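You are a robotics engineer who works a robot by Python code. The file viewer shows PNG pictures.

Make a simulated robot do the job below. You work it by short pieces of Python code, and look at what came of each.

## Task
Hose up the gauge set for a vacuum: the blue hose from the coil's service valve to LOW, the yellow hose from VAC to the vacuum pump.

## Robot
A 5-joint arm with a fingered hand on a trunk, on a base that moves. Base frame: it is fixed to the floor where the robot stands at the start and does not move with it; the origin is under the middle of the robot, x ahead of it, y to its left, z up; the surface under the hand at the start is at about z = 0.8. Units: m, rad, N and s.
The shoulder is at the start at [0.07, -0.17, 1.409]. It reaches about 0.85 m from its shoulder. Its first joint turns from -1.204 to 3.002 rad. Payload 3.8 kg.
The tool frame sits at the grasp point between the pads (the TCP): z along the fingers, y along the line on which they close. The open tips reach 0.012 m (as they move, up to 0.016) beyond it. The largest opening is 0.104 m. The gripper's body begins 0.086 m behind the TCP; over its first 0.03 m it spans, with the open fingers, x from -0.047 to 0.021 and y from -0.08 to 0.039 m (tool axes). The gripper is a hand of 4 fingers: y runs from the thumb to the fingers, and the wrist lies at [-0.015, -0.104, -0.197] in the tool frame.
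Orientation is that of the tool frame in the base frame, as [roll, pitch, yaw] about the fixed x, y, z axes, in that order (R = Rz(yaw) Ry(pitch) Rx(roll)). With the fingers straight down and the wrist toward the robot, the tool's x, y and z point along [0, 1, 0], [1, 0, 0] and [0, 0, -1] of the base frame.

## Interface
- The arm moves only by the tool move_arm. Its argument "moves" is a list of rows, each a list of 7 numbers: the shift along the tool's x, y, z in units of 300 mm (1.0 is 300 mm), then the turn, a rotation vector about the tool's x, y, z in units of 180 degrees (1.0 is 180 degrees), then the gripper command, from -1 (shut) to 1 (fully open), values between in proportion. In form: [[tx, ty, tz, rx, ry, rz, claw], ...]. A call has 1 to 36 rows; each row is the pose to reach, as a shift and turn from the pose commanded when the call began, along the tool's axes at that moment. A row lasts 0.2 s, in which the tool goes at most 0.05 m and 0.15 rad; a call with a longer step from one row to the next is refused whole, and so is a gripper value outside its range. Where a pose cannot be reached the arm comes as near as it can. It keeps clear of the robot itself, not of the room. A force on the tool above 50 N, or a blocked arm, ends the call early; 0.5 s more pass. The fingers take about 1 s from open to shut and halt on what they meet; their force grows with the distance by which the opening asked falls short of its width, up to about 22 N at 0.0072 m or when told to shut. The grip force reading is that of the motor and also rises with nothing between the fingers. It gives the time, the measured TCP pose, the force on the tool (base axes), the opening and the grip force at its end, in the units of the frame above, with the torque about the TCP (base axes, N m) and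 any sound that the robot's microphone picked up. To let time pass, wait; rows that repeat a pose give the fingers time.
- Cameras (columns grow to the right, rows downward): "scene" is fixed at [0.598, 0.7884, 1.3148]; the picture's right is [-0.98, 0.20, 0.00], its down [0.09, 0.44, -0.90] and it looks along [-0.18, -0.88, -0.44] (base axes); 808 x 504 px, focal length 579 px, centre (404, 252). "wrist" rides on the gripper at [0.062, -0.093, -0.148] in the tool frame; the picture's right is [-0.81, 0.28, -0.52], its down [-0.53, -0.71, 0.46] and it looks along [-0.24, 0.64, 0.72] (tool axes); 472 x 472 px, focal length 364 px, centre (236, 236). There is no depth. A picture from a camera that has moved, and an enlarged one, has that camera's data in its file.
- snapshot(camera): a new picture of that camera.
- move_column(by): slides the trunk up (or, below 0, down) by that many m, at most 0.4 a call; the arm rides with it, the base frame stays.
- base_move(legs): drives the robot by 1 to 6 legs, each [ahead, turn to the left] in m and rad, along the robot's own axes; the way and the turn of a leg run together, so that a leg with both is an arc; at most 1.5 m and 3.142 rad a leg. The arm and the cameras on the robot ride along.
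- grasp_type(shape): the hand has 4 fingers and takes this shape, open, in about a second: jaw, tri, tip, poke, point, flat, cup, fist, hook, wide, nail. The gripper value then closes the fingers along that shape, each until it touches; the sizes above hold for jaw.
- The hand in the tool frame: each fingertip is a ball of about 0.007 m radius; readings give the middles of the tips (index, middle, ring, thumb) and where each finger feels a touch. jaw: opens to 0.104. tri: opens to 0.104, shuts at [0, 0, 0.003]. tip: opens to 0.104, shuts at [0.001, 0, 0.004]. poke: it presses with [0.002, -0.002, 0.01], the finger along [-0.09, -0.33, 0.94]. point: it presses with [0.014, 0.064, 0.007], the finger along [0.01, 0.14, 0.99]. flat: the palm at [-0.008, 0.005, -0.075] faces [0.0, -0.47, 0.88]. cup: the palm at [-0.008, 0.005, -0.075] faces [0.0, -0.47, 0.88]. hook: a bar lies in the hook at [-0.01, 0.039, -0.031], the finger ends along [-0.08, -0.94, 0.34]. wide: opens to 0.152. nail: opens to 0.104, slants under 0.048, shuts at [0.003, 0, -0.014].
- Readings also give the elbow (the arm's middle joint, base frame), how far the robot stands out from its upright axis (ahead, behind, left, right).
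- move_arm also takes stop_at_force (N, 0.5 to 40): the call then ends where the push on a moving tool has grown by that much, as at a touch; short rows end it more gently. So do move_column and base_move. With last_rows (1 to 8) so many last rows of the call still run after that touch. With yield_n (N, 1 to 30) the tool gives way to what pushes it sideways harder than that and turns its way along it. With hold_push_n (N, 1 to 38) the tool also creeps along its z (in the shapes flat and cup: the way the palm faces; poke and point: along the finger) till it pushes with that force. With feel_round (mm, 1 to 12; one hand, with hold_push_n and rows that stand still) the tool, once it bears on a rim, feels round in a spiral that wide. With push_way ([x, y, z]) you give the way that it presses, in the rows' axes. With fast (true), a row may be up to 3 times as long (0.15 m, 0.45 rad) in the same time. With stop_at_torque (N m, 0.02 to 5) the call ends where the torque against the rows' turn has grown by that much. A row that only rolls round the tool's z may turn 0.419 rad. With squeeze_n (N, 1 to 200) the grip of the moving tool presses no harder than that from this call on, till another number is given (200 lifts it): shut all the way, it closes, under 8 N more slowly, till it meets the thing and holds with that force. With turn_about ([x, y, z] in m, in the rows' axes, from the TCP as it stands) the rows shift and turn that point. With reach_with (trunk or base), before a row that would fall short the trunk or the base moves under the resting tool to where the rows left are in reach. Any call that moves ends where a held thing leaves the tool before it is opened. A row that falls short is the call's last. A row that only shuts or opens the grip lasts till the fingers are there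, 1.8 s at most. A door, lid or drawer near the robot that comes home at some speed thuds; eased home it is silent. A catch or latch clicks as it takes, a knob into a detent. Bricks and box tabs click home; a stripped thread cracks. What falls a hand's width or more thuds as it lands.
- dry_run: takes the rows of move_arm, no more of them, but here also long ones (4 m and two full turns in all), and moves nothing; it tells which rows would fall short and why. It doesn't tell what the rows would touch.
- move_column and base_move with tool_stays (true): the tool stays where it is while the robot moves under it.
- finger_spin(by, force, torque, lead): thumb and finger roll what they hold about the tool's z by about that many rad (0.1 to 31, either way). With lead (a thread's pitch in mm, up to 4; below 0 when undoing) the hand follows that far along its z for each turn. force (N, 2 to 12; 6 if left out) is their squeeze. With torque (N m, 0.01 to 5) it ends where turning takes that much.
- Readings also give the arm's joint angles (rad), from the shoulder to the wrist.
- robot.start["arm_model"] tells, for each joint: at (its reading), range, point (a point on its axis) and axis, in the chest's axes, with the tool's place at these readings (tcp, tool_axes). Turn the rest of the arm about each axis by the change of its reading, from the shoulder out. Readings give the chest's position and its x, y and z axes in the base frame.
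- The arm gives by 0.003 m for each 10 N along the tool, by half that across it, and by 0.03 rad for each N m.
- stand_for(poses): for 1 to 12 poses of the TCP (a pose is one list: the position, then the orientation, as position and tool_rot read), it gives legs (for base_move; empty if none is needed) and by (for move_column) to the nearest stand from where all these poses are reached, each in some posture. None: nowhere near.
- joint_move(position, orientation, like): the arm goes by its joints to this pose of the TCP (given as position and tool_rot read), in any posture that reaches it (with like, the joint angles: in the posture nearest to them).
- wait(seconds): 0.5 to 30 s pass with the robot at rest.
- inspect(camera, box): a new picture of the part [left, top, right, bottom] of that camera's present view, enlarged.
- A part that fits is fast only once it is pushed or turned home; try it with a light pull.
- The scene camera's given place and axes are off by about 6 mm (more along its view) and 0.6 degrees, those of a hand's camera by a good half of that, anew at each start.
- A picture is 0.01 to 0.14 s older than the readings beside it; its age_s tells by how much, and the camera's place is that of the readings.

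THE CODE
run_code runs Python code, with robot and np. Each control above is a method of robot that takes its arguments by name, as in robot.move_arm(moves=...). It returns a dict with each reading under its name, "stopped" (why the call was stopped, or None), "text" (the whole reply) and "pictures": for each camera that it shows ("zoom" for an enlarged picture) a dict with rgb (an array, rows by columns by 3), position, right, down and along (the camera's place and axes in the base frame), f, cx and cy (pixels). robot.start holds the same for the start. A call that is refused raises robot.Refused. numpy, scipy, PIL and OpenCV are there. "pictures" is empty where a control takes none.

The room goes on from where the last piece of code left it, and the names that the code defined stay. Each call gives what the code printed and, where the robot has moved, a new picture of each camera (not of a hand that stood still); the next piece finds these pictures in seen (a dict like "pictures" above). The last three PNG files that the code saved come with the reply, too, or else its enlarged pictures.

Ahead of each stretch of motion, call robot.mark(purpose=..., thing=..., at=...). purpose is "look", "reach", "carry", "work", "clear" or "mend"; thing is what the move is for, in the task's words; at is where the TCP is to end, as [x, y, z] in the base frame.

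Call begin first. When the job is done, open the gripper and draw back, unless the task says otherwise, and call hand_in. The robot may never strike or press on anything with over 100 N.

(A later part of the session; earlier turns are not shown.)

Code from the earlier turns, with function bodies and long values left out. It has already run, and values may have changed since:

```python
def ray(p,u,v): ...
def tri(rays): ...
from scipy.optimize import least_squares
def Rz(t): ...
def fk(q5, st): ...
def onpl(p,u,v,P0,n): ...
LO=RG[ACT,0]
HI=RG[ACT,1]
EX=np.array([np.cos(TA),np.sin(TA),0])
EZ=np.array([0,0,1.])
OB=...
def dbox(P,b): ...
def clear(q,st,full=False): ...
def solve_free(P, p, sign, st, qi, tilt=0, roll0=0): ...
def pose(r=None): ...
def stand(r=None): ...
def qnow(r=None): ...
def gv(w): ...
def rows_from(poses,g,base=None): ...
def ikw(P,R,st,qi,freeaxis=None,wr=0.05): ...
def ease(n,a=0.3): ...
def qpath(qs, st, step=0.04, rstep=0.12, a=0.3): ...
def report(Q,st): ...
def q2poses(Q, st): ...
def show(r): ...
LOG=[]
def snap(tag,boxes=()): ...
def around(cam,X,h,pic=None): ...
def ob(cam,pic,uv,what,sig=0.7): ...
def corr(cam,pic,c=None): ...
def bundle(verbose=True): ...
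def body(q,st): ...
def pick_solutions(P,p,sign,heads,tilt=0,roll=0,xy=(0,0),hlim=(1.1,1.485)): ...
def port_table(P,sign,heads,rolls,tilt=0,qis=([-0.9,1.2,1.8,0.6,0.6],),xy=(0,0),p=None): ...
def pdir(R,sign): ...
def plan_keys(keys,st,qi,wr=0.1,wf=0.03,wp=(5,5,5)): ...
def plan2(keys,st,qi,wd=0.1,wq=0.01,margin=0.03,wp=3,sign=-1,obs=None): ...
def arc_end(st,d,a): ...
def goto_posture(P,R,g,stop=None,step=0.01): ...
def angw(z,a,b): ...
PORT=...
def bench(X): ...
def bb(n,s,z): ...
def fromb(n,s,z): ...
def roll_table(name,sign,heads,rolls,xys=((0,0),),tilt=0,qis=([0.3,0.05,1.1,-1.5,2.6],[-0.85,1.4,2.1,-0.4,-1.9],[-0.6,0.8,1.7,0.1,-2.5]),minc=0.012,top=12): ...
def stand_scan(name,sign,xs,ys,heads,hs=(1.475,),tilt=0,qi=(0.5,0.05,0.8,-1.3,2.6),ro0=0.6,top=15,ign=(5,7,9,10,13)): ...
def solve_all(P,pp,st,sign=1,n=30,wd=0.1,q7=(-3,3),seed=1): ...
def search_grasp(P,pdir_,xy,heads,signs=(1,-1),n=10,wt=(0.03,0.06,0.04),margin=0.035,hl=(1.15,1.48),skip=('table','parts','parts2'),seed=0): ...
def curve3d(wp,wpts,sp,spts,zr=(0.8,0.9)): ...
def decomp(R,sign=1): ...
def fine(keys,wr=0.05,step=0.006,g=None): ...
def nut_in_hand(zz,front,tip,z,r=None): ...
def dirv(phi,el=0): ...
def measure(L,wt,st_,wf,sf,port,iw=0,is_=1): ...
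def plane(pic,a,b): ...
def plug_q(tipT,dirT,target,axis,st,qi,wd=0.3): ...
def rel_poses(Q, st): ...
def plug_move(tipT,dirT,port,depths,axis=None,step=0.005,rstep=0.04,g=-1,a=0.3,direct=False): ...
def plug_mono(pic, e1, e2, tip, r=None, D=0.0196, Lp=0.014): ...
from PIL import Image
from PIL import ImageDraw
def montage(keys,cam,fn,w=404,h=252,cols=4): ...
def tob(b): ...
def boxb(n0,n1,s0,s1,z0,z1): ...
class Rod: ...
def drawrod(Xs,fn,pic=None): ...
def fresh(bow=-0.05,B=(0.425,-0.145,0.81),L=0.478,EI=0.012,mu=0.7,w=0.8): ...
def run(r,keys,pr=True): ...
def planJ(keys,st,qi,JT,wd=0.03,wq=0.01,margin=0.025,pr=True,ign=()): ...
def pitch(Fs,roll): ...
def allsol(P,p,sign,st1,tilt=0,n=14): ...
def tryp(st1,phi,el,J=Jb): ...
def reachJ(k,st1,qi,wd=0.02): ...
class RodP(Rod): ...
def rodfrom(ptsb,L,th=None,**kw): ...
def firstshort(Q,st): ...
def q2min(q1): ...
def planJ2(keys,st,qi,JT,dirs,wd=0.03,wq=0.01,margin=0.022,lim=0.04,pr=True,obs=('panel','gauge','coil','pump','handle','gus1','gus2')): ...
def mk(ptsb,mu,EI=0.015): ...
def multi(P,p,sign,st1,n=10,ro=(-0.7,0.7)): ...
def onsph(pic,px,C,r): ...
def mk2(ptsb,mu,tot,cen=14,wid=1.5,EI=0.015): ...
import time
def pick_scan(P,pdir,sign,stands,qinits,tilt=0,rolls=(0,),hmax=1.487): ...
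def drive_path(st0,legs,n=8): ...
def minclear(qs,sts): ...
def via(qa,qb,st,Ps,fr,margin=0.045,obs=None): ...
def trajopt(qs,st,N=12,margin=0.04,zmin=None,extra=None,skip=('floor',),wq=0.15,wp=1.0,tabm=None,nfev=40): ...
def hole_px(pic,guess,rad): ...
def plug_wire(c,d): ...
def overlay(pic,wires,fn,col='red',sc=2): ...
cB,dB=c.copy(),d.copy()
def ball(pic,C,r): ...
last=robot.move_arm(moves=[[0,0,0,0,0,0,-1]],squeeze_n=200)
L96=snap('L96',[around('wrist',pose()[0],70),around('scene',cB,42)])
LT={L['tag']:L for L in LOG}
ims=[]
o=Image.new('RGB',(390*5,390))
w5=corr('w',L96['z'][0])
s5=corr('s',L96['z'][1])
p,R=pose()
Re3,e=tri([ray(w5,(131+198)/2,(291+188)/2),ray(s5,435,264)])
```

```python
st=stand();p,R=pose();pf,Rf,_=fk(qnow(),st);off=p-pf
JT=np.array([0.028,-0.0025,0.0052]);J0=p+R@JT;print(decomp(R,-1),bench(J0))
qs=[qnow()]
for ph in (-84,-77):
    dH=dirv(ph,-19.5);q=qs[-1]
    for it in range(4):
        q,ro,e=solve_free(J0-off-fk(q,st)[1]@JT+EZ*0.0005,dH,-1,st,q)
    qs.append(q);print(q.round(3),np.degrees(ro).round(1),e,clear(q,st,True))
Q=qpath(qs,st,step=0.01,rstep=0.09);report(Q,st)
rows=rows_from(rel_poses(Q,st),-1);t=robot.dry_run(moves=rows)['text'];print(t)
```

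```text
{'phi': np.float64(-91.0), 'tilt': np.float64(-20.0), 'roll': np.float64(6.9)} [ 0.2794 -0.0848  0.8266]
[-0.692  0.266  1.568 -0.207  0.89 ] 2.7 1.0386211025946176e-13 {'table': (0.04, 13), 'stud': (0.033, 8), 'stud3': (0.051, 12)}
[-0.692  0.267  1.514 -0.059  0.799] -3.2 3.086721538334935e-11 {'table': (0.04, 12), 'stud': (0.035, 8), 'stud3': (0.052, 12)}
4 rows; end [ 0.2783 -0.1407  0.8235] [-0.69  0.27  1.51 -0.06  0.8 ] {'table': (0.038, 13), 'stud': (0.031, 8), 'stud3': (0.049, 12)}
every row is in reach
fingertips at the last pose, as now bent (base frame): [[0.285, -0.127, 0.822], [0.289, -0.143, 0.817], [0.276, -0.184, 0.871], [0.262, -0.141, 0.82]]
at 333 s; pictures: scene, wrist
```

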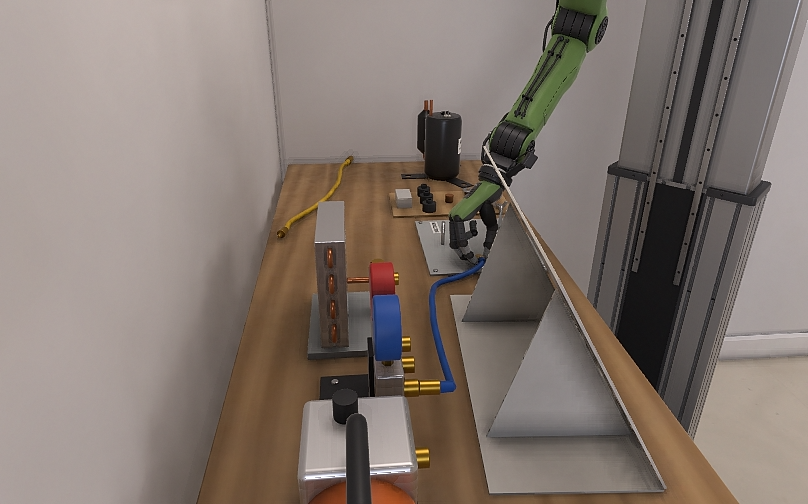

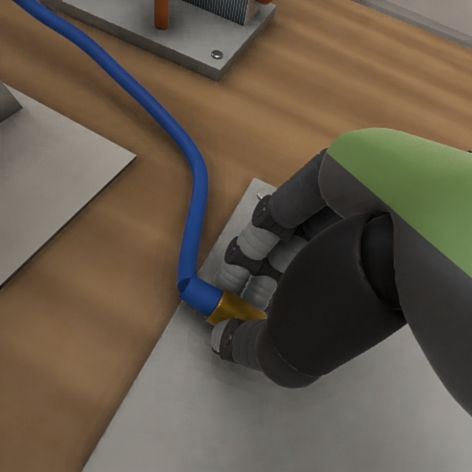

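```python
robot.mark(purpose='mend',thing='blue hose, free end',at=[float(v) for v in fk(Q[-1],st)[0]+off])
rows.append(rows[-1][:6]+[gv(0.023)])
last=robot.move_arm(moves=rows);show(last)
if not last['stopped']:
    st=stand();p,R=pose();pf,Rf,_=fk(qnow(),st)
    q,ro,e=solve_free(pf+Rf@np.array([0,-0.002,0.0035]),-Rf[:,0],-1,st,qnow())
    rows=rows_from(rel_poses([(qnow()+q)/2,q],st),gv(0.023))
    last=robot.move_arm(moves=rows,stop_at_force=2.5);show(last)
L97=snap('L97',[around('wrist',pose()[0],70),around('scene',cB,42)])
```

```text
{'t': 335.2, 'stopped': None, 'position': [0.2769, -0.1389, 0.822], 'tool_rot': [3.087, -0.338, 1.798], 'force': [0.1, -0.5, 0.0], 'moment': [0.0, -0.01, 0.0], 'gripper_width': 0.0234, 'gripper_force': 0.0, 'joint angles': [-0.691, 0.262, 0.0, 1.513, 0.0, -0.061, 0.792], 'chest position': [-0.0376, -0.0699, 1.4831], 'robot x, y, heading': [-0.0393, -0.0682, 0.645]}
fingertips: [[0.009, 0.0182, 0.0037], [-0.009, 0.0183, 0.0041], [-0.0248, -0.0061, -0.0586], [0.0004, -0.0204, 0.0031]]
joints allow a turn about the tool's z of: [0.0, 0.0]
{'t': 335.9, 'stopped': None, 'position': [0.2747, -0.1378, 0.8195], 'tool_rot': [3.085, -0.339, 1.8], 'force': [0.8, -0.5, 0.4], 'moment': [0.04, -0.01, 0.0], 'gripper_width': 0.0234, 'gripper_force': 0.0, 'joint angles': [-0.688, 0.257, 0.0, 1.501, 0.0, -0.052, 0.785], 'chest position': [-0.0376, -0.0698, 1.4831], 'robot x, y, heading': [-0.0393, -0.0682, 0.645]}
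fingertips: [[0.009, 0.0182, 0.0037], [-0.009, 0.0183, 0.0041], [-0.0254, -0.0068, -0.0558], [0.0004, -0.0204, 0.0031]]
joints allow a turn about the tool's z of: [0.0, 0.0]
at 336 s; pictures: scene, wrist, z1.png, z2.png
```

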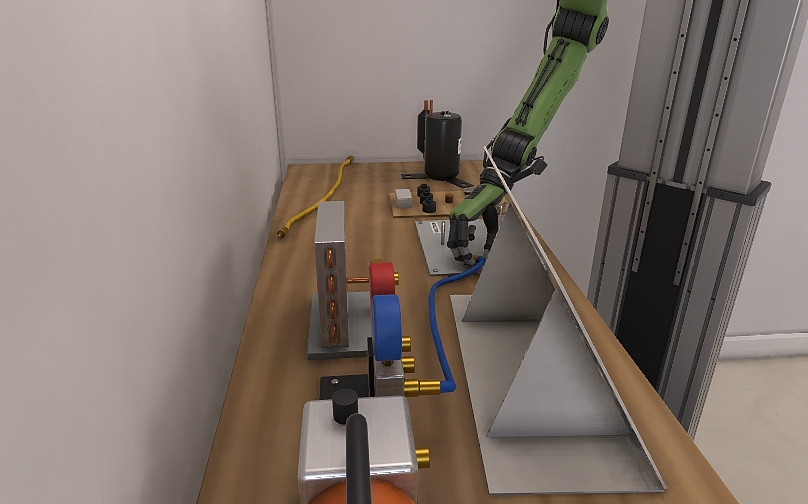

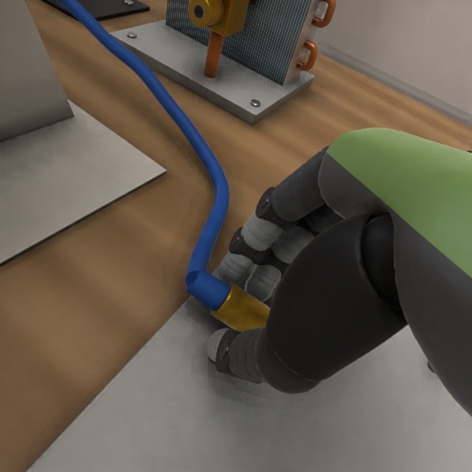

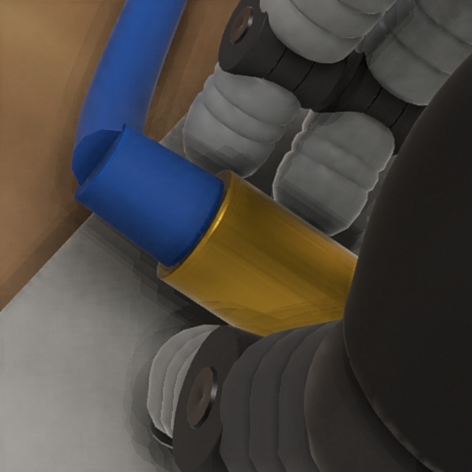

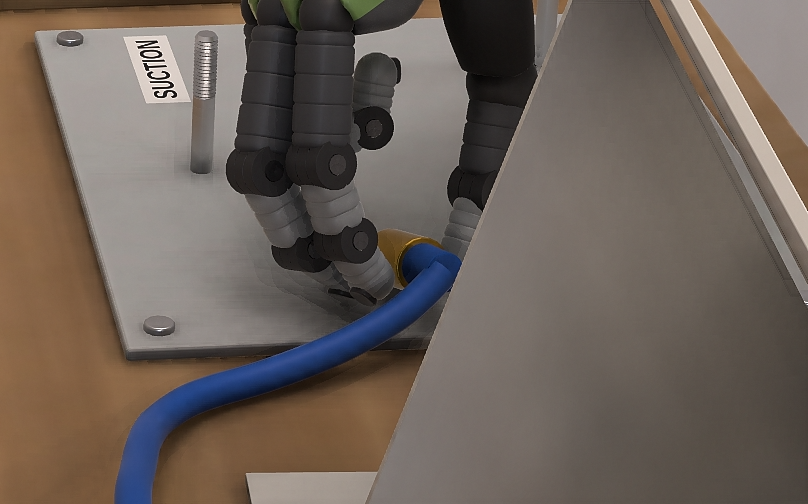

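```python
w5=corr('w',L97['z'][0]);s5=corr('s',L97['z'][1]);p,R=pose()
Re3,e=tri([ray(w5,195,223.5),ray(s5,420,263)]);J3,e2=tri([ray(w5,102,159.5),ray(s5,442,272)]);d3=(Re3-J3)/np.linalg.norm(Re3-J3)
print(R.T@(Re3-p),e,R.T@(J3-p),e2,R.T@d3,np.linalg.norm(Re3-J3))
tips=np.array(last['fingertips'])
a=overlay(w5,plug_wire(Re3+d3*0.01225,d3)+[ball(w5,p+R@t,0.007) for t in tips],'o1.png')
b=overlay(s5,plug_wire(Re3+d3*0.01225,d3)+[ball(s5,p+R@t,0.007) for t in tips],None);b.crop((560,300,1060,700)).resize((1000,800)).save('o2.png')
```

```text
[ 0.0092 -0.0005  0.0023] [0.0003032238694024496, 0.0003032238694025268] [0.0252 0.0014 0.0033] [0.0004213900008050855, 0.0004213900008050499] [-0.9918 -0.113  -0.0595] 0.01613882028544719
at 336 s; pictures: o1.png, o2.png
```

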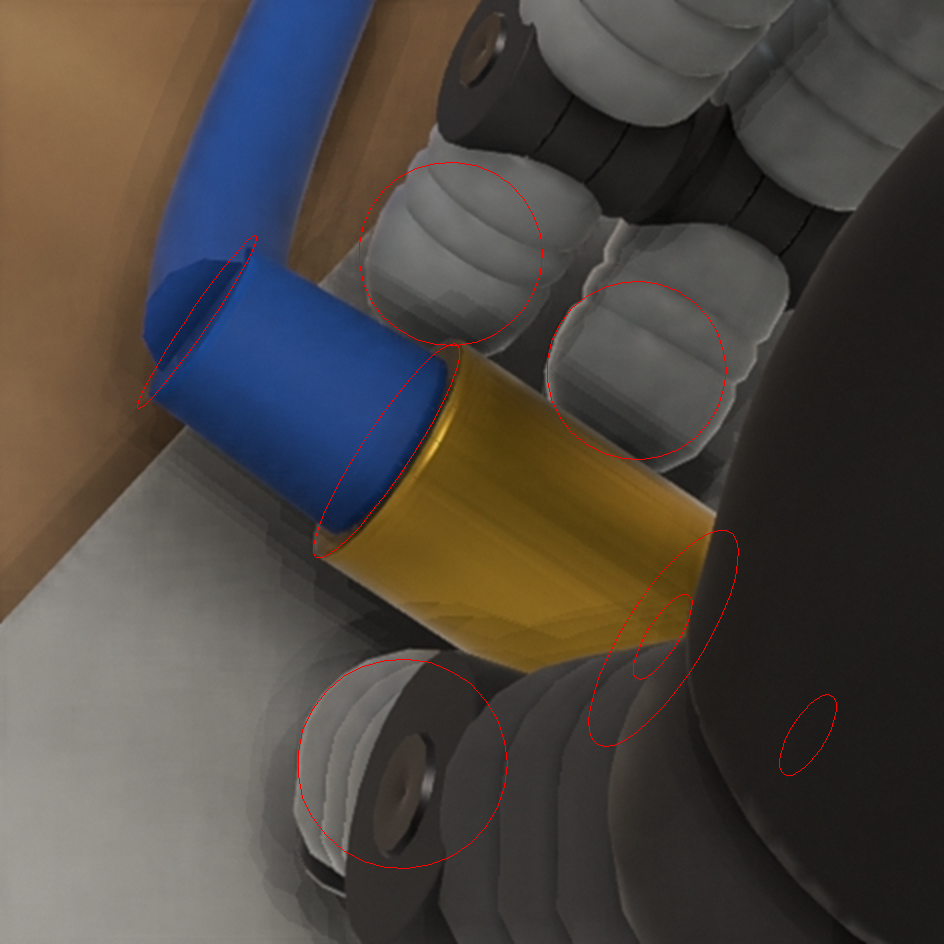

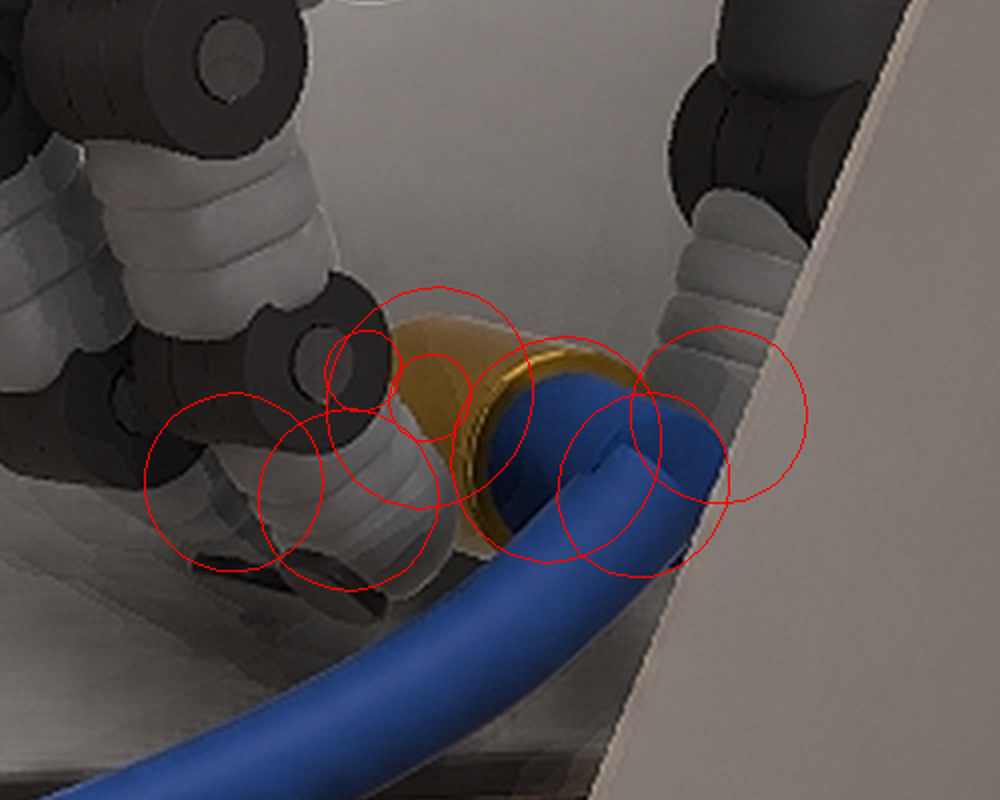

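```python
st=stand();pf,Rf,_=fk(qnow(),st)
q,ro,e=solve_free(pf+Rf@np.array([-0.003,0,-0.0002]),-Rf[:,0],-1,st,qnow())
rows=rows_from(rel_poses([q,q],st),[gv(0.023),-1])
robot.mark(purpose='reach',thing='blue hose, free end',at=[float(v) for v in pose()[0]])
last=robot.move_arm(moves=rows,squeeze_n=200);show(last)
L98=snap('L98',[around('wrist',pose()[0],70),around('scene',cB,42)])
def cmp_wrist(tags,fn='o1.png'):
    LT={L['tag']:L for L in LOG};ims=[]
    for t in tags:
        im=Image.fromarray(LT[t]['w']['rgb']).crop((165,240,295,370)).resize((390,390),Image.LANCZOS);dr=ImageDraw.Draw(im)
        for k in range(0,390,60): dr.line([(k,0),(k,390)],fill=(255,0,0));dr.line([(0,k),(390,k)],fill=(255,0,0))
        dr.text((5,5),t,fill='white');ims.append(im)
    o=Image.new('RGB',(390*len(ims),390));[o.paste(im,(390*i,0)) for i,im in enumerate(ims)];o.save(fn)
cmp_wrist(['A6','52','L96','L98'])
```

```text
{'t': 337.0, 'stopped': None, 'position': [0.2767, -0.1407, 0.8195], 'tool_rot': [3.083, -0.34, 1.801], 'force': [0.2, 0.5, 2.7], 'moment': [-0.02, -0.09, -0.02], 'gripper_width': 0.0144, 'gripper_force': 22.0, 'joint angles': [-0.688, 0.26, 0.0, 1.494, 0.0, -0.042, 0.789], 'chest position': [-0.0377, -0.0696, 1.4831], 'robot x, y, heading': [-0.0393, -0.0682, 0.645]}
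fingertips: [[0.009, 0.0132, 0.0042], [-0.0094, 0.0118, 0.0029], [-0.0254, -0.0068, -0.0558], [0.0002, -0.0157, 0.0027]]
touch: [[0.0083, 0.0083, 0.0033], [-0.0097, 0.0079, 0.0068], -, [-0.0016, -0.0112, 0.003]]
joints allow a turn about the tool's z of: [0.0, 0.0]
at 337 s; pictures: scene, wrist, z1.png, z2.png, o1.png
```

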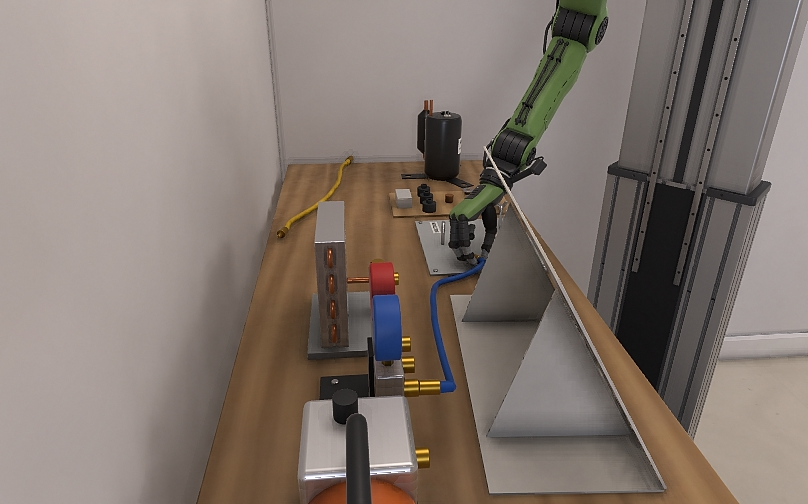

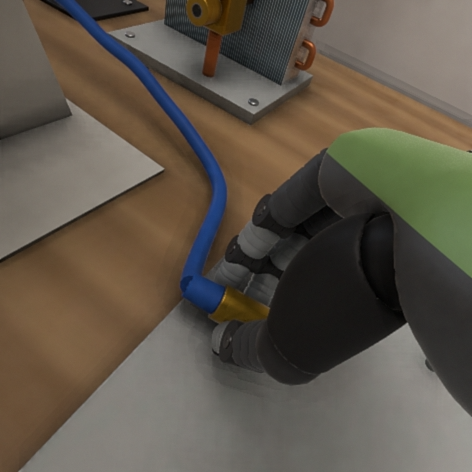

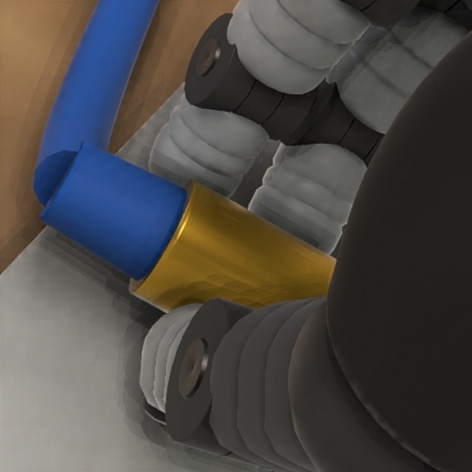

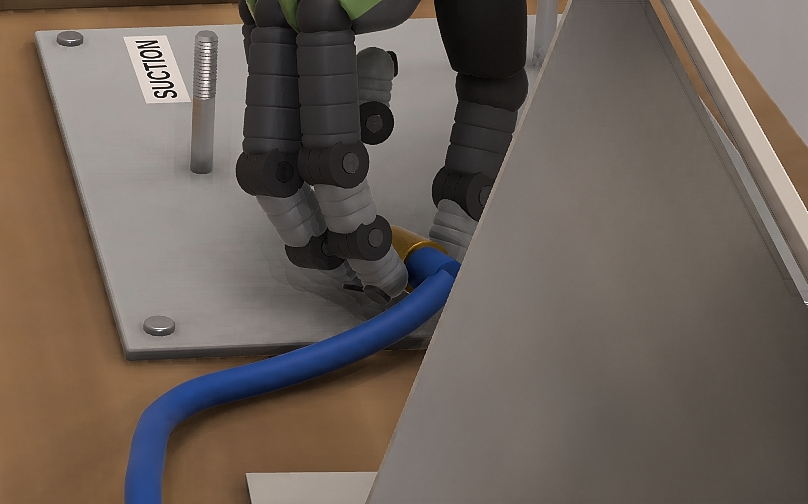

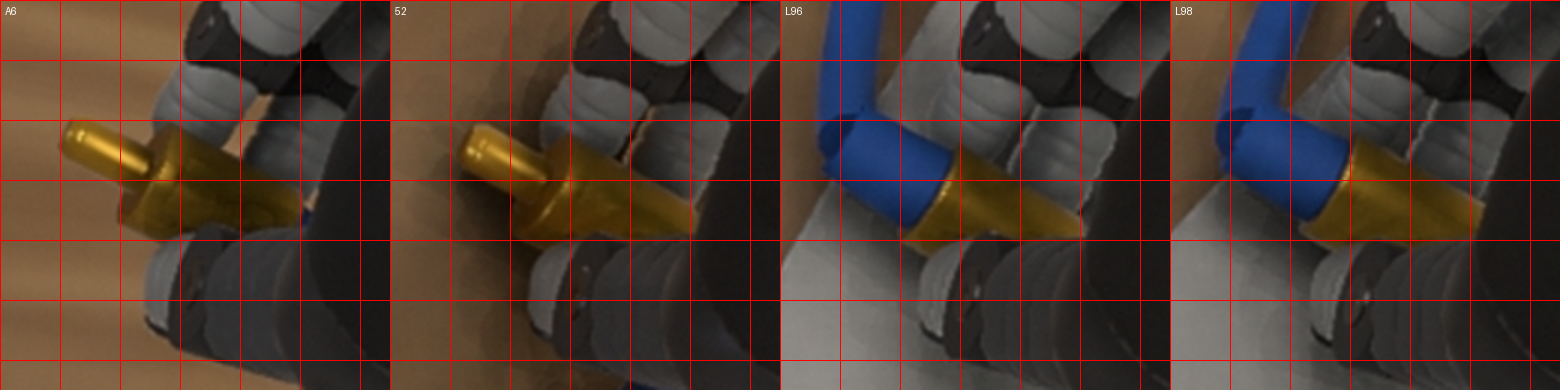

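```python
st=stand();JB=np.array([0.0275,-0.0015,0.003]);p,R=pose();print(bench(p+R@JB))
keysP=[(0.288,-0.088,0.85),(0.31,-0.085,0.895),(0.365,-0.06,0.97),(0.395,0.0,1.04),(0.385,0.10,1.075),(0.372,0.20,1.08),(0.365,0.295,1.05),(0.375,0.31,0.97),(0.385,0.28,0.915),(0.39,0.21,0.885),(0.39,0.12,0.878),(0.385,0.047,0.872)]
dirsP=[-dirv(-76,-16),-dirv(-72,-10),-dirv(-62,0),-dirv(-50),-dirv(-40),-dirv(-30),-dirv(-20),-dirv(-10),-EX,-EX,-EX,-EX]
qsP=planJ2(keysP,st,qnow(),JB,dirsP,margin=0.025)
```

```text
[ 0.2795 -0.087   0.8258]
(0.288, -0.088, 0.85) [-0.73  0.31  1.62 -0.13  0.79] J [ 0.288 -0.088  0.85 ] {'phi': 105.3, 'tilt': 17.9, 'roll': -3.5} {'stud': (0.052, 8)}
(0.31, -0.085, 0.895) [-0.77  0.42  1.83 -0.32  0.79] J [ 0.31  -0.085  0.895] {'phi': 110.3, 'tilt': 13.3, 'roll': -3.9} {}
(0.365, -0.06, 0.97) [-0.73  0.61  2.08 -0.57  0.73] J [ 0.365 -0.06   0.97 ] {'phi': 120.7, 'tilt': 3.6, 'roll': -8.2} {}
(0.395, 0.0, 1.04) [-0.64  0.65  2.2  -0.54  0.64] J [ 0.395 -0.     1.04 ] {'phi': 130.0, 'tilt': 0.9, 'roll': -20.2} {}
(0.385, 0.1, 1.075) [-0.51  0.2   2.13 -0.27  0.21] J [0.385 0.1   1.075] {'phi': 130.0, 'tilt': 1.8, 'roll': -40.1} {'panel': (0.047, 11)}
(0.372, 0.2, 1.08) [-0.01 -0.15  2.1  -1.32 -0.2 ] J [0.372 0.2   1.08 ] {'phi': 135.2, 'tilt': 0.5, 'roll': -8.2} {'panel': (0.056, 12)}
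(0.365, 0.295, 1.05) [ 0.59 -0.23  1.22 -1.65 -0.39] J [0.365 0.295 1.05 ] {'phi': 156.5, 'tilt': 6.1, 'roll': 23.4} {'panel': (0.052, 9)}
(0.375, 0.31, 0.97) [ 0.59 -0.23  0.96 -1.29 -0.61] J [0.375 0.31  0.97 ] {'phi': 168.1, 'tilt': 0.0, 'roll': 18.2} {'panel': (0.047, 5), 'gauge': (0.027, 13)}
(0.385, 0.28, 0.915) [ 0.83 -0.2   0.33 -1.05 -0.96] J [0.385 0.279 0.918] {'phi': -169.8, 'tilt': -0.9, 'roll': 26.8} {'panel': (0.024, 3), 'gauge': (0.025, 8), 'pump': (0.056, 13), 'gus2': (0.047, 9)}
(0.39, 0.21, 0.885) [ 0.71 -0.16  0.43 -1.17 -1.31] J [0.39  0.21  0.885] {'phi': -151.9, 'tilt': 2.9, 'roll': 30.7} {'panel': (0.025, 3), 'gauge': (0.025, 6), 'gus2': (0.057, 10)}
(0.39, 0.12, 0.878) [ 0.39 -0.07  0.98 -1.42 -1.29] J [0.39  0.12  0.878] {'phi': -157.0, 'tilt': 3.3, 'roll': 34.0} {'panel': (0.025, 3), 'gauge': (0.025, 6)}
(0.385, 0.047, 0.872) [ 0.32  0.04  1.04 -1.51 -0.87] J [0.385 0.047 0.872] {'phi': 175.7, 'tilt': 5.3, 'roll': 43.8} {'panel': (0.025, 17), 'coil': (0.057, 2), 'table': (0.055, 10), 'valve': (0.032, 13), 'coilbase': (0.053, 10)}
at 337 s; pictures: none, as the robot has not moved
```

```python
from scipy.interpolate import PchipInterpolator,CubicSpline
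def follow(keys,dirs,qs,st,JT,N=24,margin=0.025,wd=0.02,wq=0.03,wj=2.0,obs=('panel','gauge','coil','pump','handle','gus1','gus2','valve'),qend=None,nfev=30,extra=None):
    # keys: bench places of the point JT (first = now), dirs: wanted x_tool
    K=np.array([fromb(*k) for k in keys]);d=np.r_[0,np.cumsum(np.linalg.norm(np.diff(K,axis=0),axis=1))];u=np.linspace(0,d[-1],N+1)
    PK=CubicSpline(d,K,bc_type='natural')(u);DK=PchipInterpolator(d,np.array(dirs))(u);Q0=PchipInterpolator(d,np.array(qs))(u);qa=Q0[0];cache={}
    def node(i,q):
        key=(i,q.tobytes())
        if key not in cache:
            p,r,_=fk(q,st);B,rr=body(q,st);dd=np.array([(dbox(B,OB[k])-rr).min() for k in obs])
            cache[key]=np.r_[wj*(p+r@JT-PK[i]),wd*(r[:,0]-DK[i]/np.linalg.norm(DK[i])),6*np.maximum(margin-dd,0),5*max(q2min(q[0])+0.025-q[1],0),0.3*max(0.4-q[2],0),[] if extra is None else extra(i/N,q,p,r)]
        return cache[key]
    M=N if qend is None else N-1
    def full(x): return np.vstack([qa,x.reshape(M,5)]+([] if qend is None else [qend]))
    def f(x):
        Q=full(x);return np.r_[np.concatenate([node(i,Q[i]) for i in range(1,M+1)]),0.3*wq*np.diff(Q,axis=0).ravel(),2*wq*np.diff(Q,2,axis=0).ravel()]
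    lo=np.tile(LO+0.05,M);hi=np.tile(HI-0.05,M)
    r=least_squares(f,np.clip(Q0[1:M+1].ravel(),lo+1e-4,hi-1e-4),bounds=(lo,hi),max_nfev=nfev)
    return full(r.x)
def listQ(Q,st,JT,sign=1):
    for i,q in enumerate(Q):
        p,r,_=fk(q,st);print(i,q.round(2),bench(p+r@JT).round(3),[float(v) for v in decomp(r,sign).values()],{k:v for k,v in clear(q,st,True).items() if v[0]<0.035})
t0=time.time();pf,Rf,_=fk(qnow(),st)
TP=follow([tuple(bench(pf+Rf@JB))]+keysP,[Rf[:,0]]+dirsP,qsP,st,JB,N=26)
listQ(TP,st,JB,-1);print(time.time()-t0)
```

```text
0 [-0.69  0.26  1.49 -0.04  0.79] [ 0.278 -0.087  0.826] [-76.8, -19.4, -3.1] {'stud': (0.033, 8)}
1 [-0.74  0.33  1.7  -0.24  0.77] [ 0.292 -0.088  0.86 ] [-73.6, -15.0, -2.3] {}
2 [-0.76  0.4   1.87 -0.43  0.74] [ 0.309 -0.085  0.893] [-70.0, -9.9, -1.4] {}
3 [-0.74  0.46  2.   -0.63  0.69] [ 0.329 -0.079  0.923] [-66.5, -4.1, -0.8] {}
4 [-0.68  0.5   2.11 -0.82  0.61] [ 0.351 -0.069  0.951] [-63.6, 1.6, -0.3] {}
5 [-0.59  0.5   2.19 -1.01  0.51] [ 0.371 -0.054  0.98 ] [-61.3, 6.6, -0.1] {}
6 [-0.49  0.46  2.26 -1.18  0.39] [ 0.386 -0.034  1.008] [-59.5, 10.1, 0.2] {}
7 [-0.37  0.38  2.3  -1.34  0.26] [ 0.394 -0.008  1.034] [-57.7, 11.8, 1.0] {}
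8 [-0.23  0.28  2.31 -1.49  0.13] [0.395 0.023 1.053] [-55.4, 11.5, 2.9] {}
9 [-0.1   0.17  2.27 -1.63 -0.  ] [0.392 0.058 1.066] [-51.9, 9.7, 6.0] {}
10 [ 0.03  0.07  2.18 -1.74 -0.12] [0.386 0.094 1.074] [-47.1, 7.0, 10.2] {}
11 [ 0.16 -0.01  2.06 -1.83 -0.21] [0.38  0.13  1.079] [-41.7, 4.0, 14.7] {}
12 [ 0.28 -0.08  1.9  -1.87 -0.28] [0.376 0.166 1.081] [-36.2, 0.8, 18.9] {}
13 [ 0.39 -0.13  1.72 -1.88 -0.34] [0.372 0.205 1.08 ] [-30.8, -2.3, 22.2] {}
14 [ 0.5  -0.18  1.5  -1.83 -0.4 ] [0.367 0.244 1.075] [-25.4, -4.7, 24.0] {}
15 [ 0.59 -0.22  1.28 -1.74 -0.46] [0.365 0.279 1.063] [-19.7, -5.7, 24.7] {}
16 [ 0.67 -0.24  1.05 -1.59 -0.55] [0.366 0.303 1.038] [-13.2, -5.2, 24.7] {}
17 [ 0.72 -0.24  0.83 -1.42 -0.67] [0.37  0.312 1.001] [-5.7, -3.2, 24.2] {}
18 [ 0.76 -0.24  0.63 -1.25 -0.83] [0.376 0.308 0.962] [3.3, -0.2, 23.9] {}
19 [ 0.77 -0.22  0.49 -1.13 -1.02] [0.382 0.292 0.929] [13.9, 2.3, 24.8] {'panel': (0.032, 3)}
20 [ 0.77 -0.2   0.42 -1.11 -1.22] [0.389 0.264 0.91 ] [24.4, 1.8, 27.4] {'panel': (0.024, 3)}
21 [ 0.71 -0.18  0.47 -1.16 -1.34] [0.392 0.23  0.893] [30.3, -0.2, 29.2] {'panel': (0.024, 3), 'gauge': (0.029, 6)}
22 [ 0.61 -0.15  0.63 -1.26 -1.37] [0.39  0.194 0.883] [30.4, -2.2, 30.4] {'panel': (0.026, 3), 'gauge': (0.027, 6)}
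23 [ 0.49 -0.11  0.82 -1.35 -1.36] [0.39  0.158 0.879] [28.0, -3.2, 31.9] {'panel': (0.027, 3), 'gauge': (0.025, 6)}
24 [ 0.4  -0.07  0.97 -1.42 -1.29] [0.388 0.12  0.877] [22.8, -4.0, 34.1] {'panel': (0.025, 3), 'gauge': (0.025, 6)}
25 [ 0.35 -0.02  1.02 -1.47 -1.14] [0.388 0.084 0.875] [12.8, -5.3, 37.9] {'panel': (0.025, 4)}
26 [ 0.32  0.03  1.04 -1.52 -0.96] [0.385 0.047 0.873] [1.4, -6.5, 43.0] {'panel': (0.025, 17)}
6.568252801895142
at 337 s; pictures: none, as the robot has not moved
```

```python
def runQ(nodes,g=-1,step=0.03,rstep=0.11,a=0.3,**kw):
    global last
    st=stand();Q=qpath([qnow()]+list(nodes),st,step=step,rstep=rstep,a=a);report(Q,st)
    gg=g(len(Q)) if callable(g) else g
    rows=rows_from(rel_poses(Q,st),gg)
    if kw.pop('hold',False): rows+= [rows[-1]]*3
    t=robot.dry_run(moves=rows)['text'].split('\n')[0];print(t)
    if 'every row is in reach' not in t: return False
    last=robot.move_arm(moves=rows,**kw);show(last);return not last['stopped']
robot.mark(purpose='carry',thing='blue hose, free end',at=[float(v) for v in PORT['SV']-EX*0.034])
ok=runQ(TP[1:8],step=0.025)
L99=snap('L99',[around('wrist',pose()[0],70),around('scene',pose()[0],42)]);cmp_wrist(['L98','L99'])
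```

```text
15 rows; end [ 0.4063 -0.0693  1.0424] [-0.37  0.38  2.3  -1.34  0.26] {'table': (0.042, 12), 'stud': (0.037, 8), 'stud3': (0.052, 12)}
every row is in reach
{'t': 340.5, 'stopped': None, 'position': [0.4071, -0.069, 1.041], 'tool_rot': [-3.124, 0.204, 2.133], 'force': [0.4, -0.3, -0.1], 'moment': [-0.03, 0.0, 0.01], 'gripper_width': 0.0106, 'gripper_force': 15.0, 'joint angles': [-0.365, 0.382, 0.0, 2.297, 0.0, -1.342, 0.264], 'chest position': [-0.0374, -0.0696, 1.4831], 'robot x, y, heading': [-0.0393, -0.0682, 0.645]}
fingertips: [[0.0092, 0.0125, 0.0035], [-0.0094, 0.0118, 0.0029], [-0.0249, -0.0038, -0.0662], [-0.0009, -0.0159, 0.0036]]
touch: [[0.0089, 0.008, 0.0024], [-0.0082, 0.0073, 0.0029], -, [-0.0002, -0.0106, 0.0032]]
joints allow a turn about the tool's z of: [0.0, 0.0]
at 341 s; pictures: scene, wrist, z1.png, z2.png, o1.png
```

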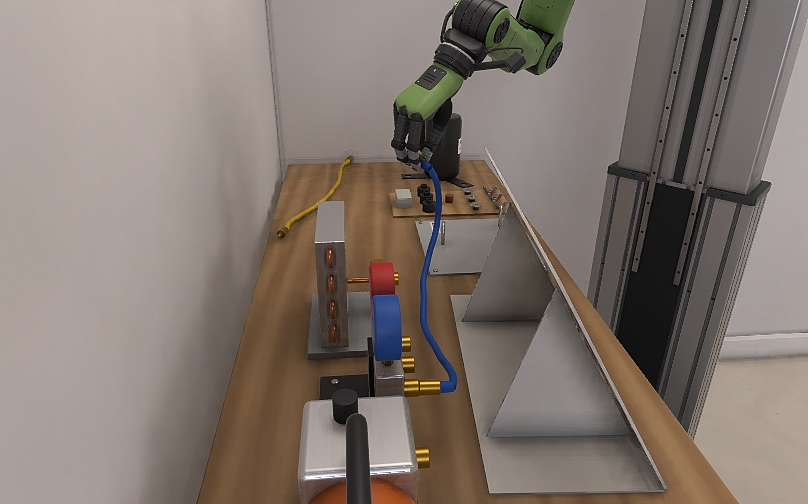

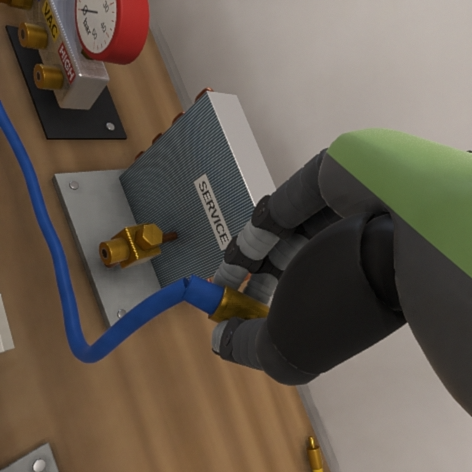

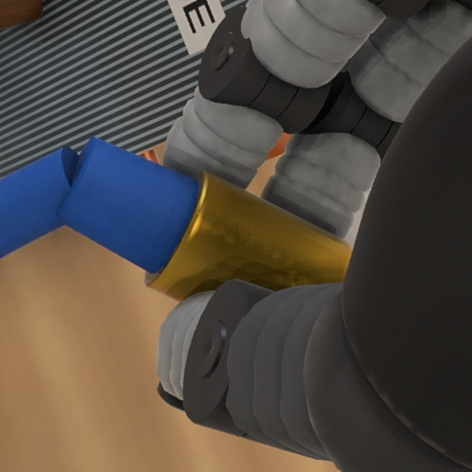

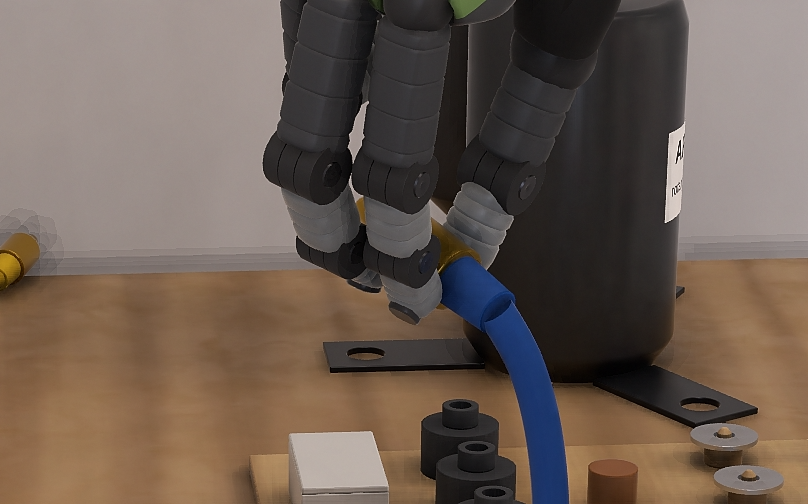

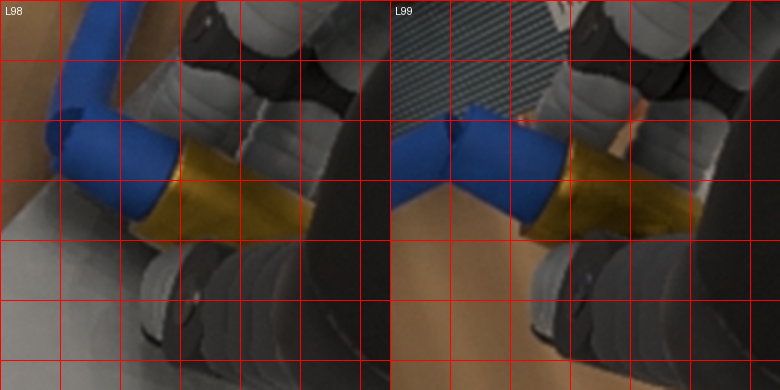

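```python
print([(L['tag'],L['r']['gripper_force']) for L in LOG if L['tag'] in('A5','A6','A7','preLOW','52','53','63','64','65')])
L100=snap('L100',[around('wrist',PORT['SV'],39),around('wrist',PORT['HIGH'],39),('scene',[300,150,620,400])])
w=corr('w',L100['w']);s=corr('s',L100['s'])
X=curve3d(w,[(3,118),(20,152),(36,195),(53,245),(66,290),(73,335),(87,355),(115,333),(150,308),(185,290)],s,[(450,386),(453,378),(440,355),(426,330),(423,300),(424,270),(430,245),(438,220),(439,200),(437,183),(432,168)],zr=(0.8,1.06))
print(np.array([bench(x) for x in X]).round(3))
```

```text
[('A5', 22.3), ('A6', 22.6), ('A7', 21.8), ('preLOW', 21.6), ('52', 22.3), ('53', 21.6), ('63', 22.2), ('64', 22.3), ('65', 22.4)]
[0.4324 0.1496 0.8478] 0.4
[0.4328 0.1158 0.8478] 0.3
[0.4269 0.0726 0.8522] 0.2
[0.4157 0.0236 0.8652] 0.3
[ 0.4047 -0.0155  0.8765] 0.0
[ 0.3912 -0.0485  0.8861] 0.0
[ 0.3708 -0.0602  0.9461] 0.1
[ 0.3735 -0.0538  0.9835] 0.1
[ 0.38   -0.0492  1.013 ] 0.2
[ 0.3879 -0.0483  1.033 ] 0.7
[[ 0.415  0.192  0.848]
 [ 0.419  0.159  0.848]
 [ 0.417  0.115  0.852]
 [ 0.411  0.065  0.865]
 [ 0.404  0.025  0.877]
 [ 0.394 -0.009  0.886]
 [ 0.375 -0.022  0.946]
 [ 0.377 -0.016  0.983]
 [ 0.383 -0.011  1.013]
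 [ 0.391 -0.009  1.033]]
at 341 s; pictures: z1.png, z2.png, z3.png
```

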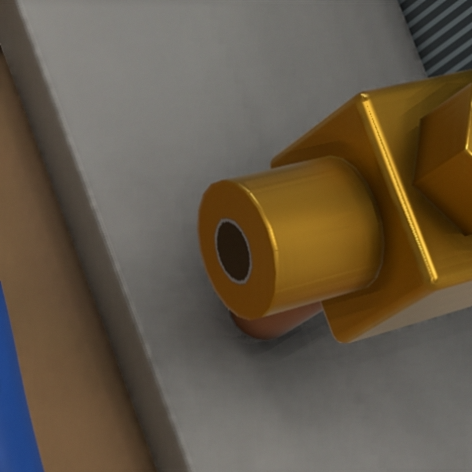

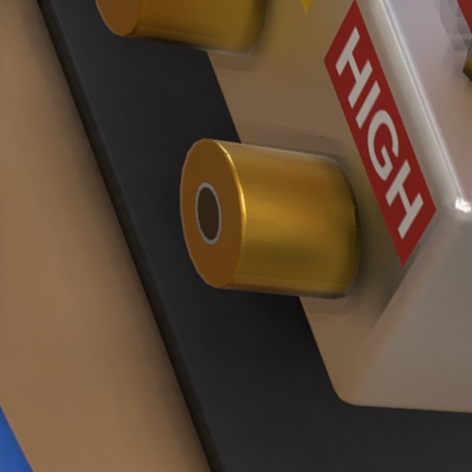

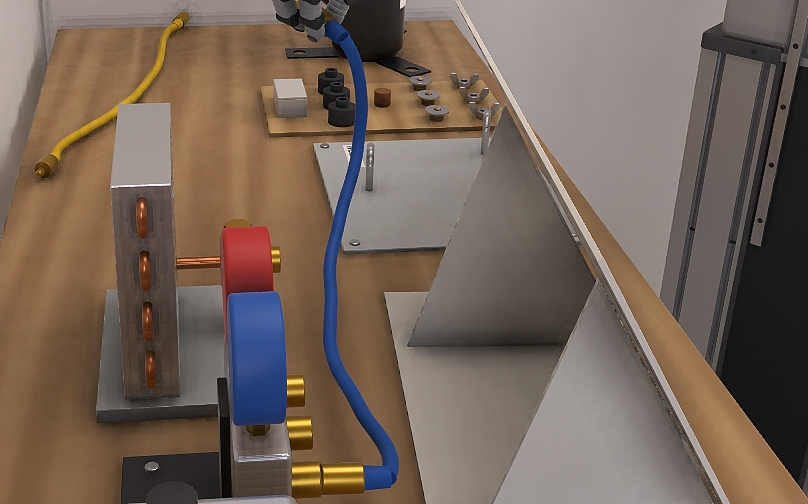

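```python
for L in LOG:
    r=L['r']
    if r.get('gripper_force',0)>3: print(L['tag'],r['t'],r['gripper_width'],r['gripper_force'],r.get('shape'))
```

```text
G1d 13.8 0.0069 15.3 tri
lift1 15.3 0.0086 21.7 tri
pull1 19.0 0.0078 21.5 tri
lift2 21.8 0.0077 22.2 tri
gap 22.8 0.0078 22.0 tri
gap2 28.7 0.0 17.8 tri
floor3 60.3 0.0117 22.2 tri
floor4 66.0 0.0117 22.3 tri
out1 71.2 0.0121 22.0 tri
out2 76.7 0.0111 21.9 tri
up1 84.3 0.0116 21.8 tri
up2 92.4 0.0103 22.0 tri
in1 98.7 0.0 21.8 tri
liftH 111.7 0.0 21.9 tri
swingH 116.4 0.0 21.8 tri
lowH 118.8 0.0 21.9 tri
A5 135.3 0.0133 22.3 tri
A6 138.3 0.0122 22.6 tri
A7 144.1 0.0126 21.8 tri
preLOW 148.9 0.0113 21.6 tri
preLOW2 150.3 0.0112 22.5 tri
inLOW 151.9 0.0112 22.4 tri
inLOW2 153.8 0.0116 22.4 tri
inLOW3 155.2 0.0116 22.1 tri
unload 156.1 0.0111 21.8 tri
regrip 160.1 0.0071 21.9 tri
pullLOW 163.6 0.0067 22.2 tri
52 181.3 0.0119 22.3 tri
53 192.0 0.0106 21.6 tri
54 195.9 0.0067 22.0 tri
55 196.4 0.0067 21.9 tri
SV 196.4 0.0067 21.9 tri
56 200.3 0.0021 22.3 tri
57 202.8 0.0024 22.3 tri
63 218.1 0.0122 22.2 tri
64 221.4 0.0112 22.3 tri
65 226.1 0.0102 22.4 tri
66 231.2 0.0 16.2 tri
67 231.2 0.0 16.2 tri
68 231.2 0.0 16.2 tri
69 248.0 0.0 22.1 tri
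70 256.0 0.0 21.5 tri
71 256.0 0.0 21.5 tri
73 264.3 0.0002 22.2 tri
74 267.8 0.0002 22.3 tri
75 267.8 0.0002 22.3 tri
76 280.2 0.0002 22.0 tri
77 282.1 0.0002 21.6 tri
85 311.1 0.009 22.0 tri
86 320.9 0.0 21.8 tri
87 320.9 0.0 21.8 tri
L90 320.9 0.0 21.8 tri
L96 333.1 0.0107 22.0 tri
L98 337.0 0.0144 22.0 tri
L99 340.5 0.0106 15.0 tri
L100 340.5 0.0106 15.0 tri
at 341 s; pictures: none, as the robot has not moved
```

```python
ok=runQ(TP[8:17],step=0.03,squeeze_n=200,hold=True)
L101=snap('L101',[around('wrist',pose()[0],70),around('scene',pose()[0],42)]);cmp_wrist(['L98','L99','L101'])
```

```text
16 rows; end [0.4224 0.2609 1.0373] [ 0.67 -0.24  1.05 -1.59 -0.55] {'panel': (0.044, 9)}
every row is in reach
{'t': 345.7, 'stopped': None, 'position': [0.4217, 0.2595, 1.0374], 'tool_rot': [-2.71, -0.091, 2.909], 'force': [-0.4, -0.9, -0.7], 'moment': [-0.01, -0.01, 0.01], 'gripper_width': 0.01, 'gripper_force': 15.5, 'joint angles': [0.66, -0.239, 0.0, 1.063, 0.0, -1.6, -0.546], 'chest position': [-0.0377, -0.0698, 1.4831], 'robot x, y, heading': [-0.0393, -0.0682, 0.645]}
mean force: [-0.17, -0.3, 0.31]
fingertips: [[0.0096, 0.0107, 0.0042], [-0.0095, 0.0121, 0.0039], [-0.0249, -0.0038, -0.0662], [-0.0009, -0.0159, 0.0036]]
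touch: [[0.0098, 0.0071, 0.0028], [-0.009, 0.0066, 0.0036], -, [-0.0009, -0.0114, 0.0048]]
joints allow a turn about the tool's z of: [0.0, 0.0]
at 346 s; pictures: scene, wrist, z1.png, z2.png, o1.png
```

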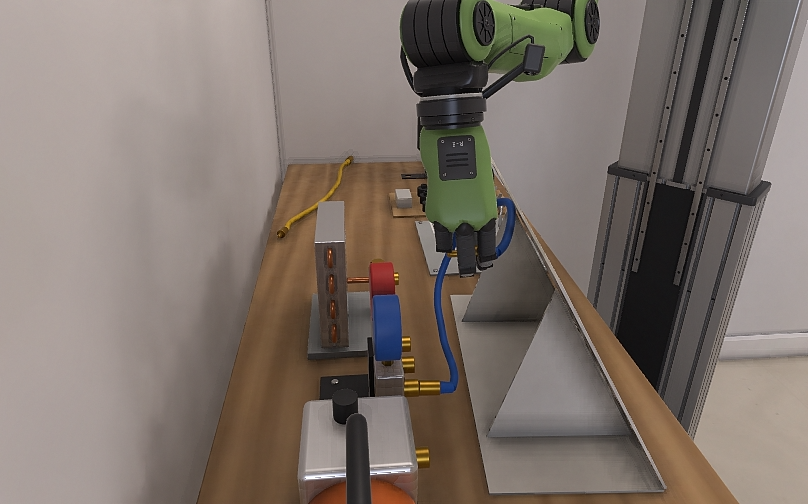

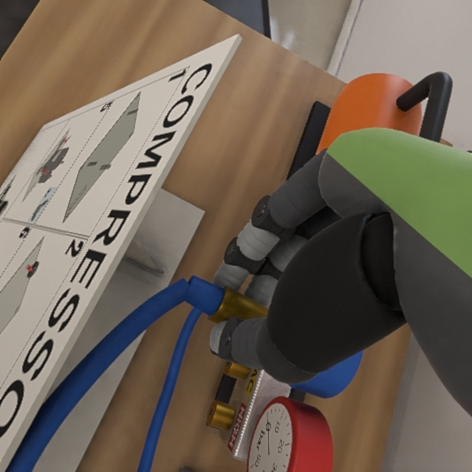

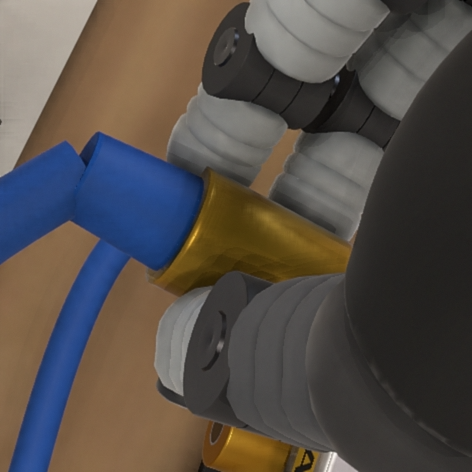

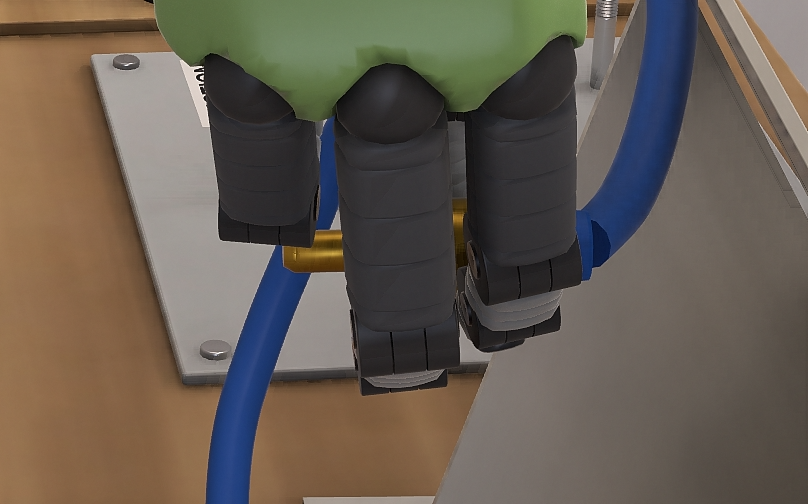

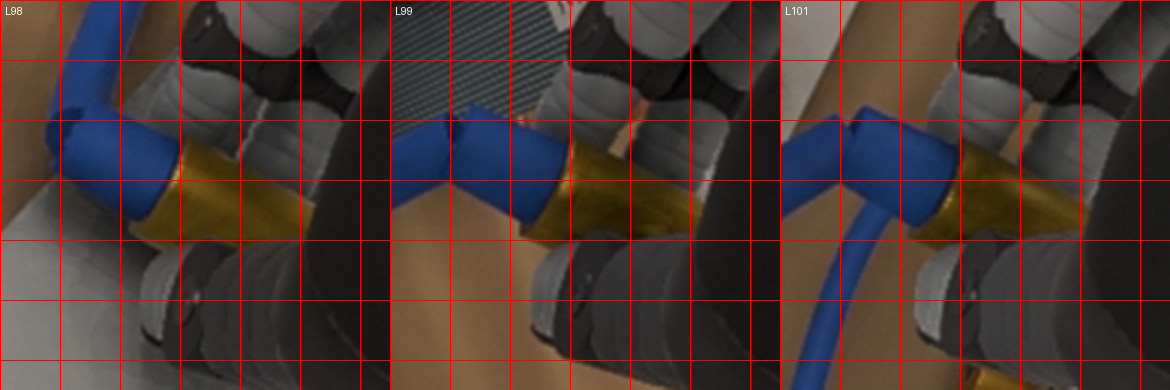

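```python
L102=snap('L102',[('scene',[430,225,511,276]),('wrist',[175,255,285,365])])
w6=corr('w',L101['z'][0]);s6=corr('s',L102['z'][0]);p,R=pose();tips=np.array(last['fingertips'])
Jp,e=tri([ray(w6,86,175.5),ray(corr('s',L101['z'][1]),598,243)]);print(R.T@(Jp-p),e)
for y in (-0.002,):
    print('tip',R.T@(onpl(corr('s',L101['z'][1]),282,251,p+R[:,1]*y,R[:,1])-p))
cN=p+R@np.array([-0.0005,-0.002,0.0035])
overlay(s6,plug_wire(cN,-R[:,0])+[ball(s6,p+R@t,0.007) for t in tips],'o2.png',sc=1)
overlay(corr('w',L102['z'][1]),plug_wire(cN,-R[:,0])+[ball(w6,p+R@t,0.007) for t in tips],'o1.png')
```

```text
[ 0.029  -0.0021  0.0019] [0.0024953018432340665, 0.0024953018432340083]
tip [-0.0247 -0.002  -0.0009]
at 346 s; pictures: z2.png, o2.png, o1.png
```

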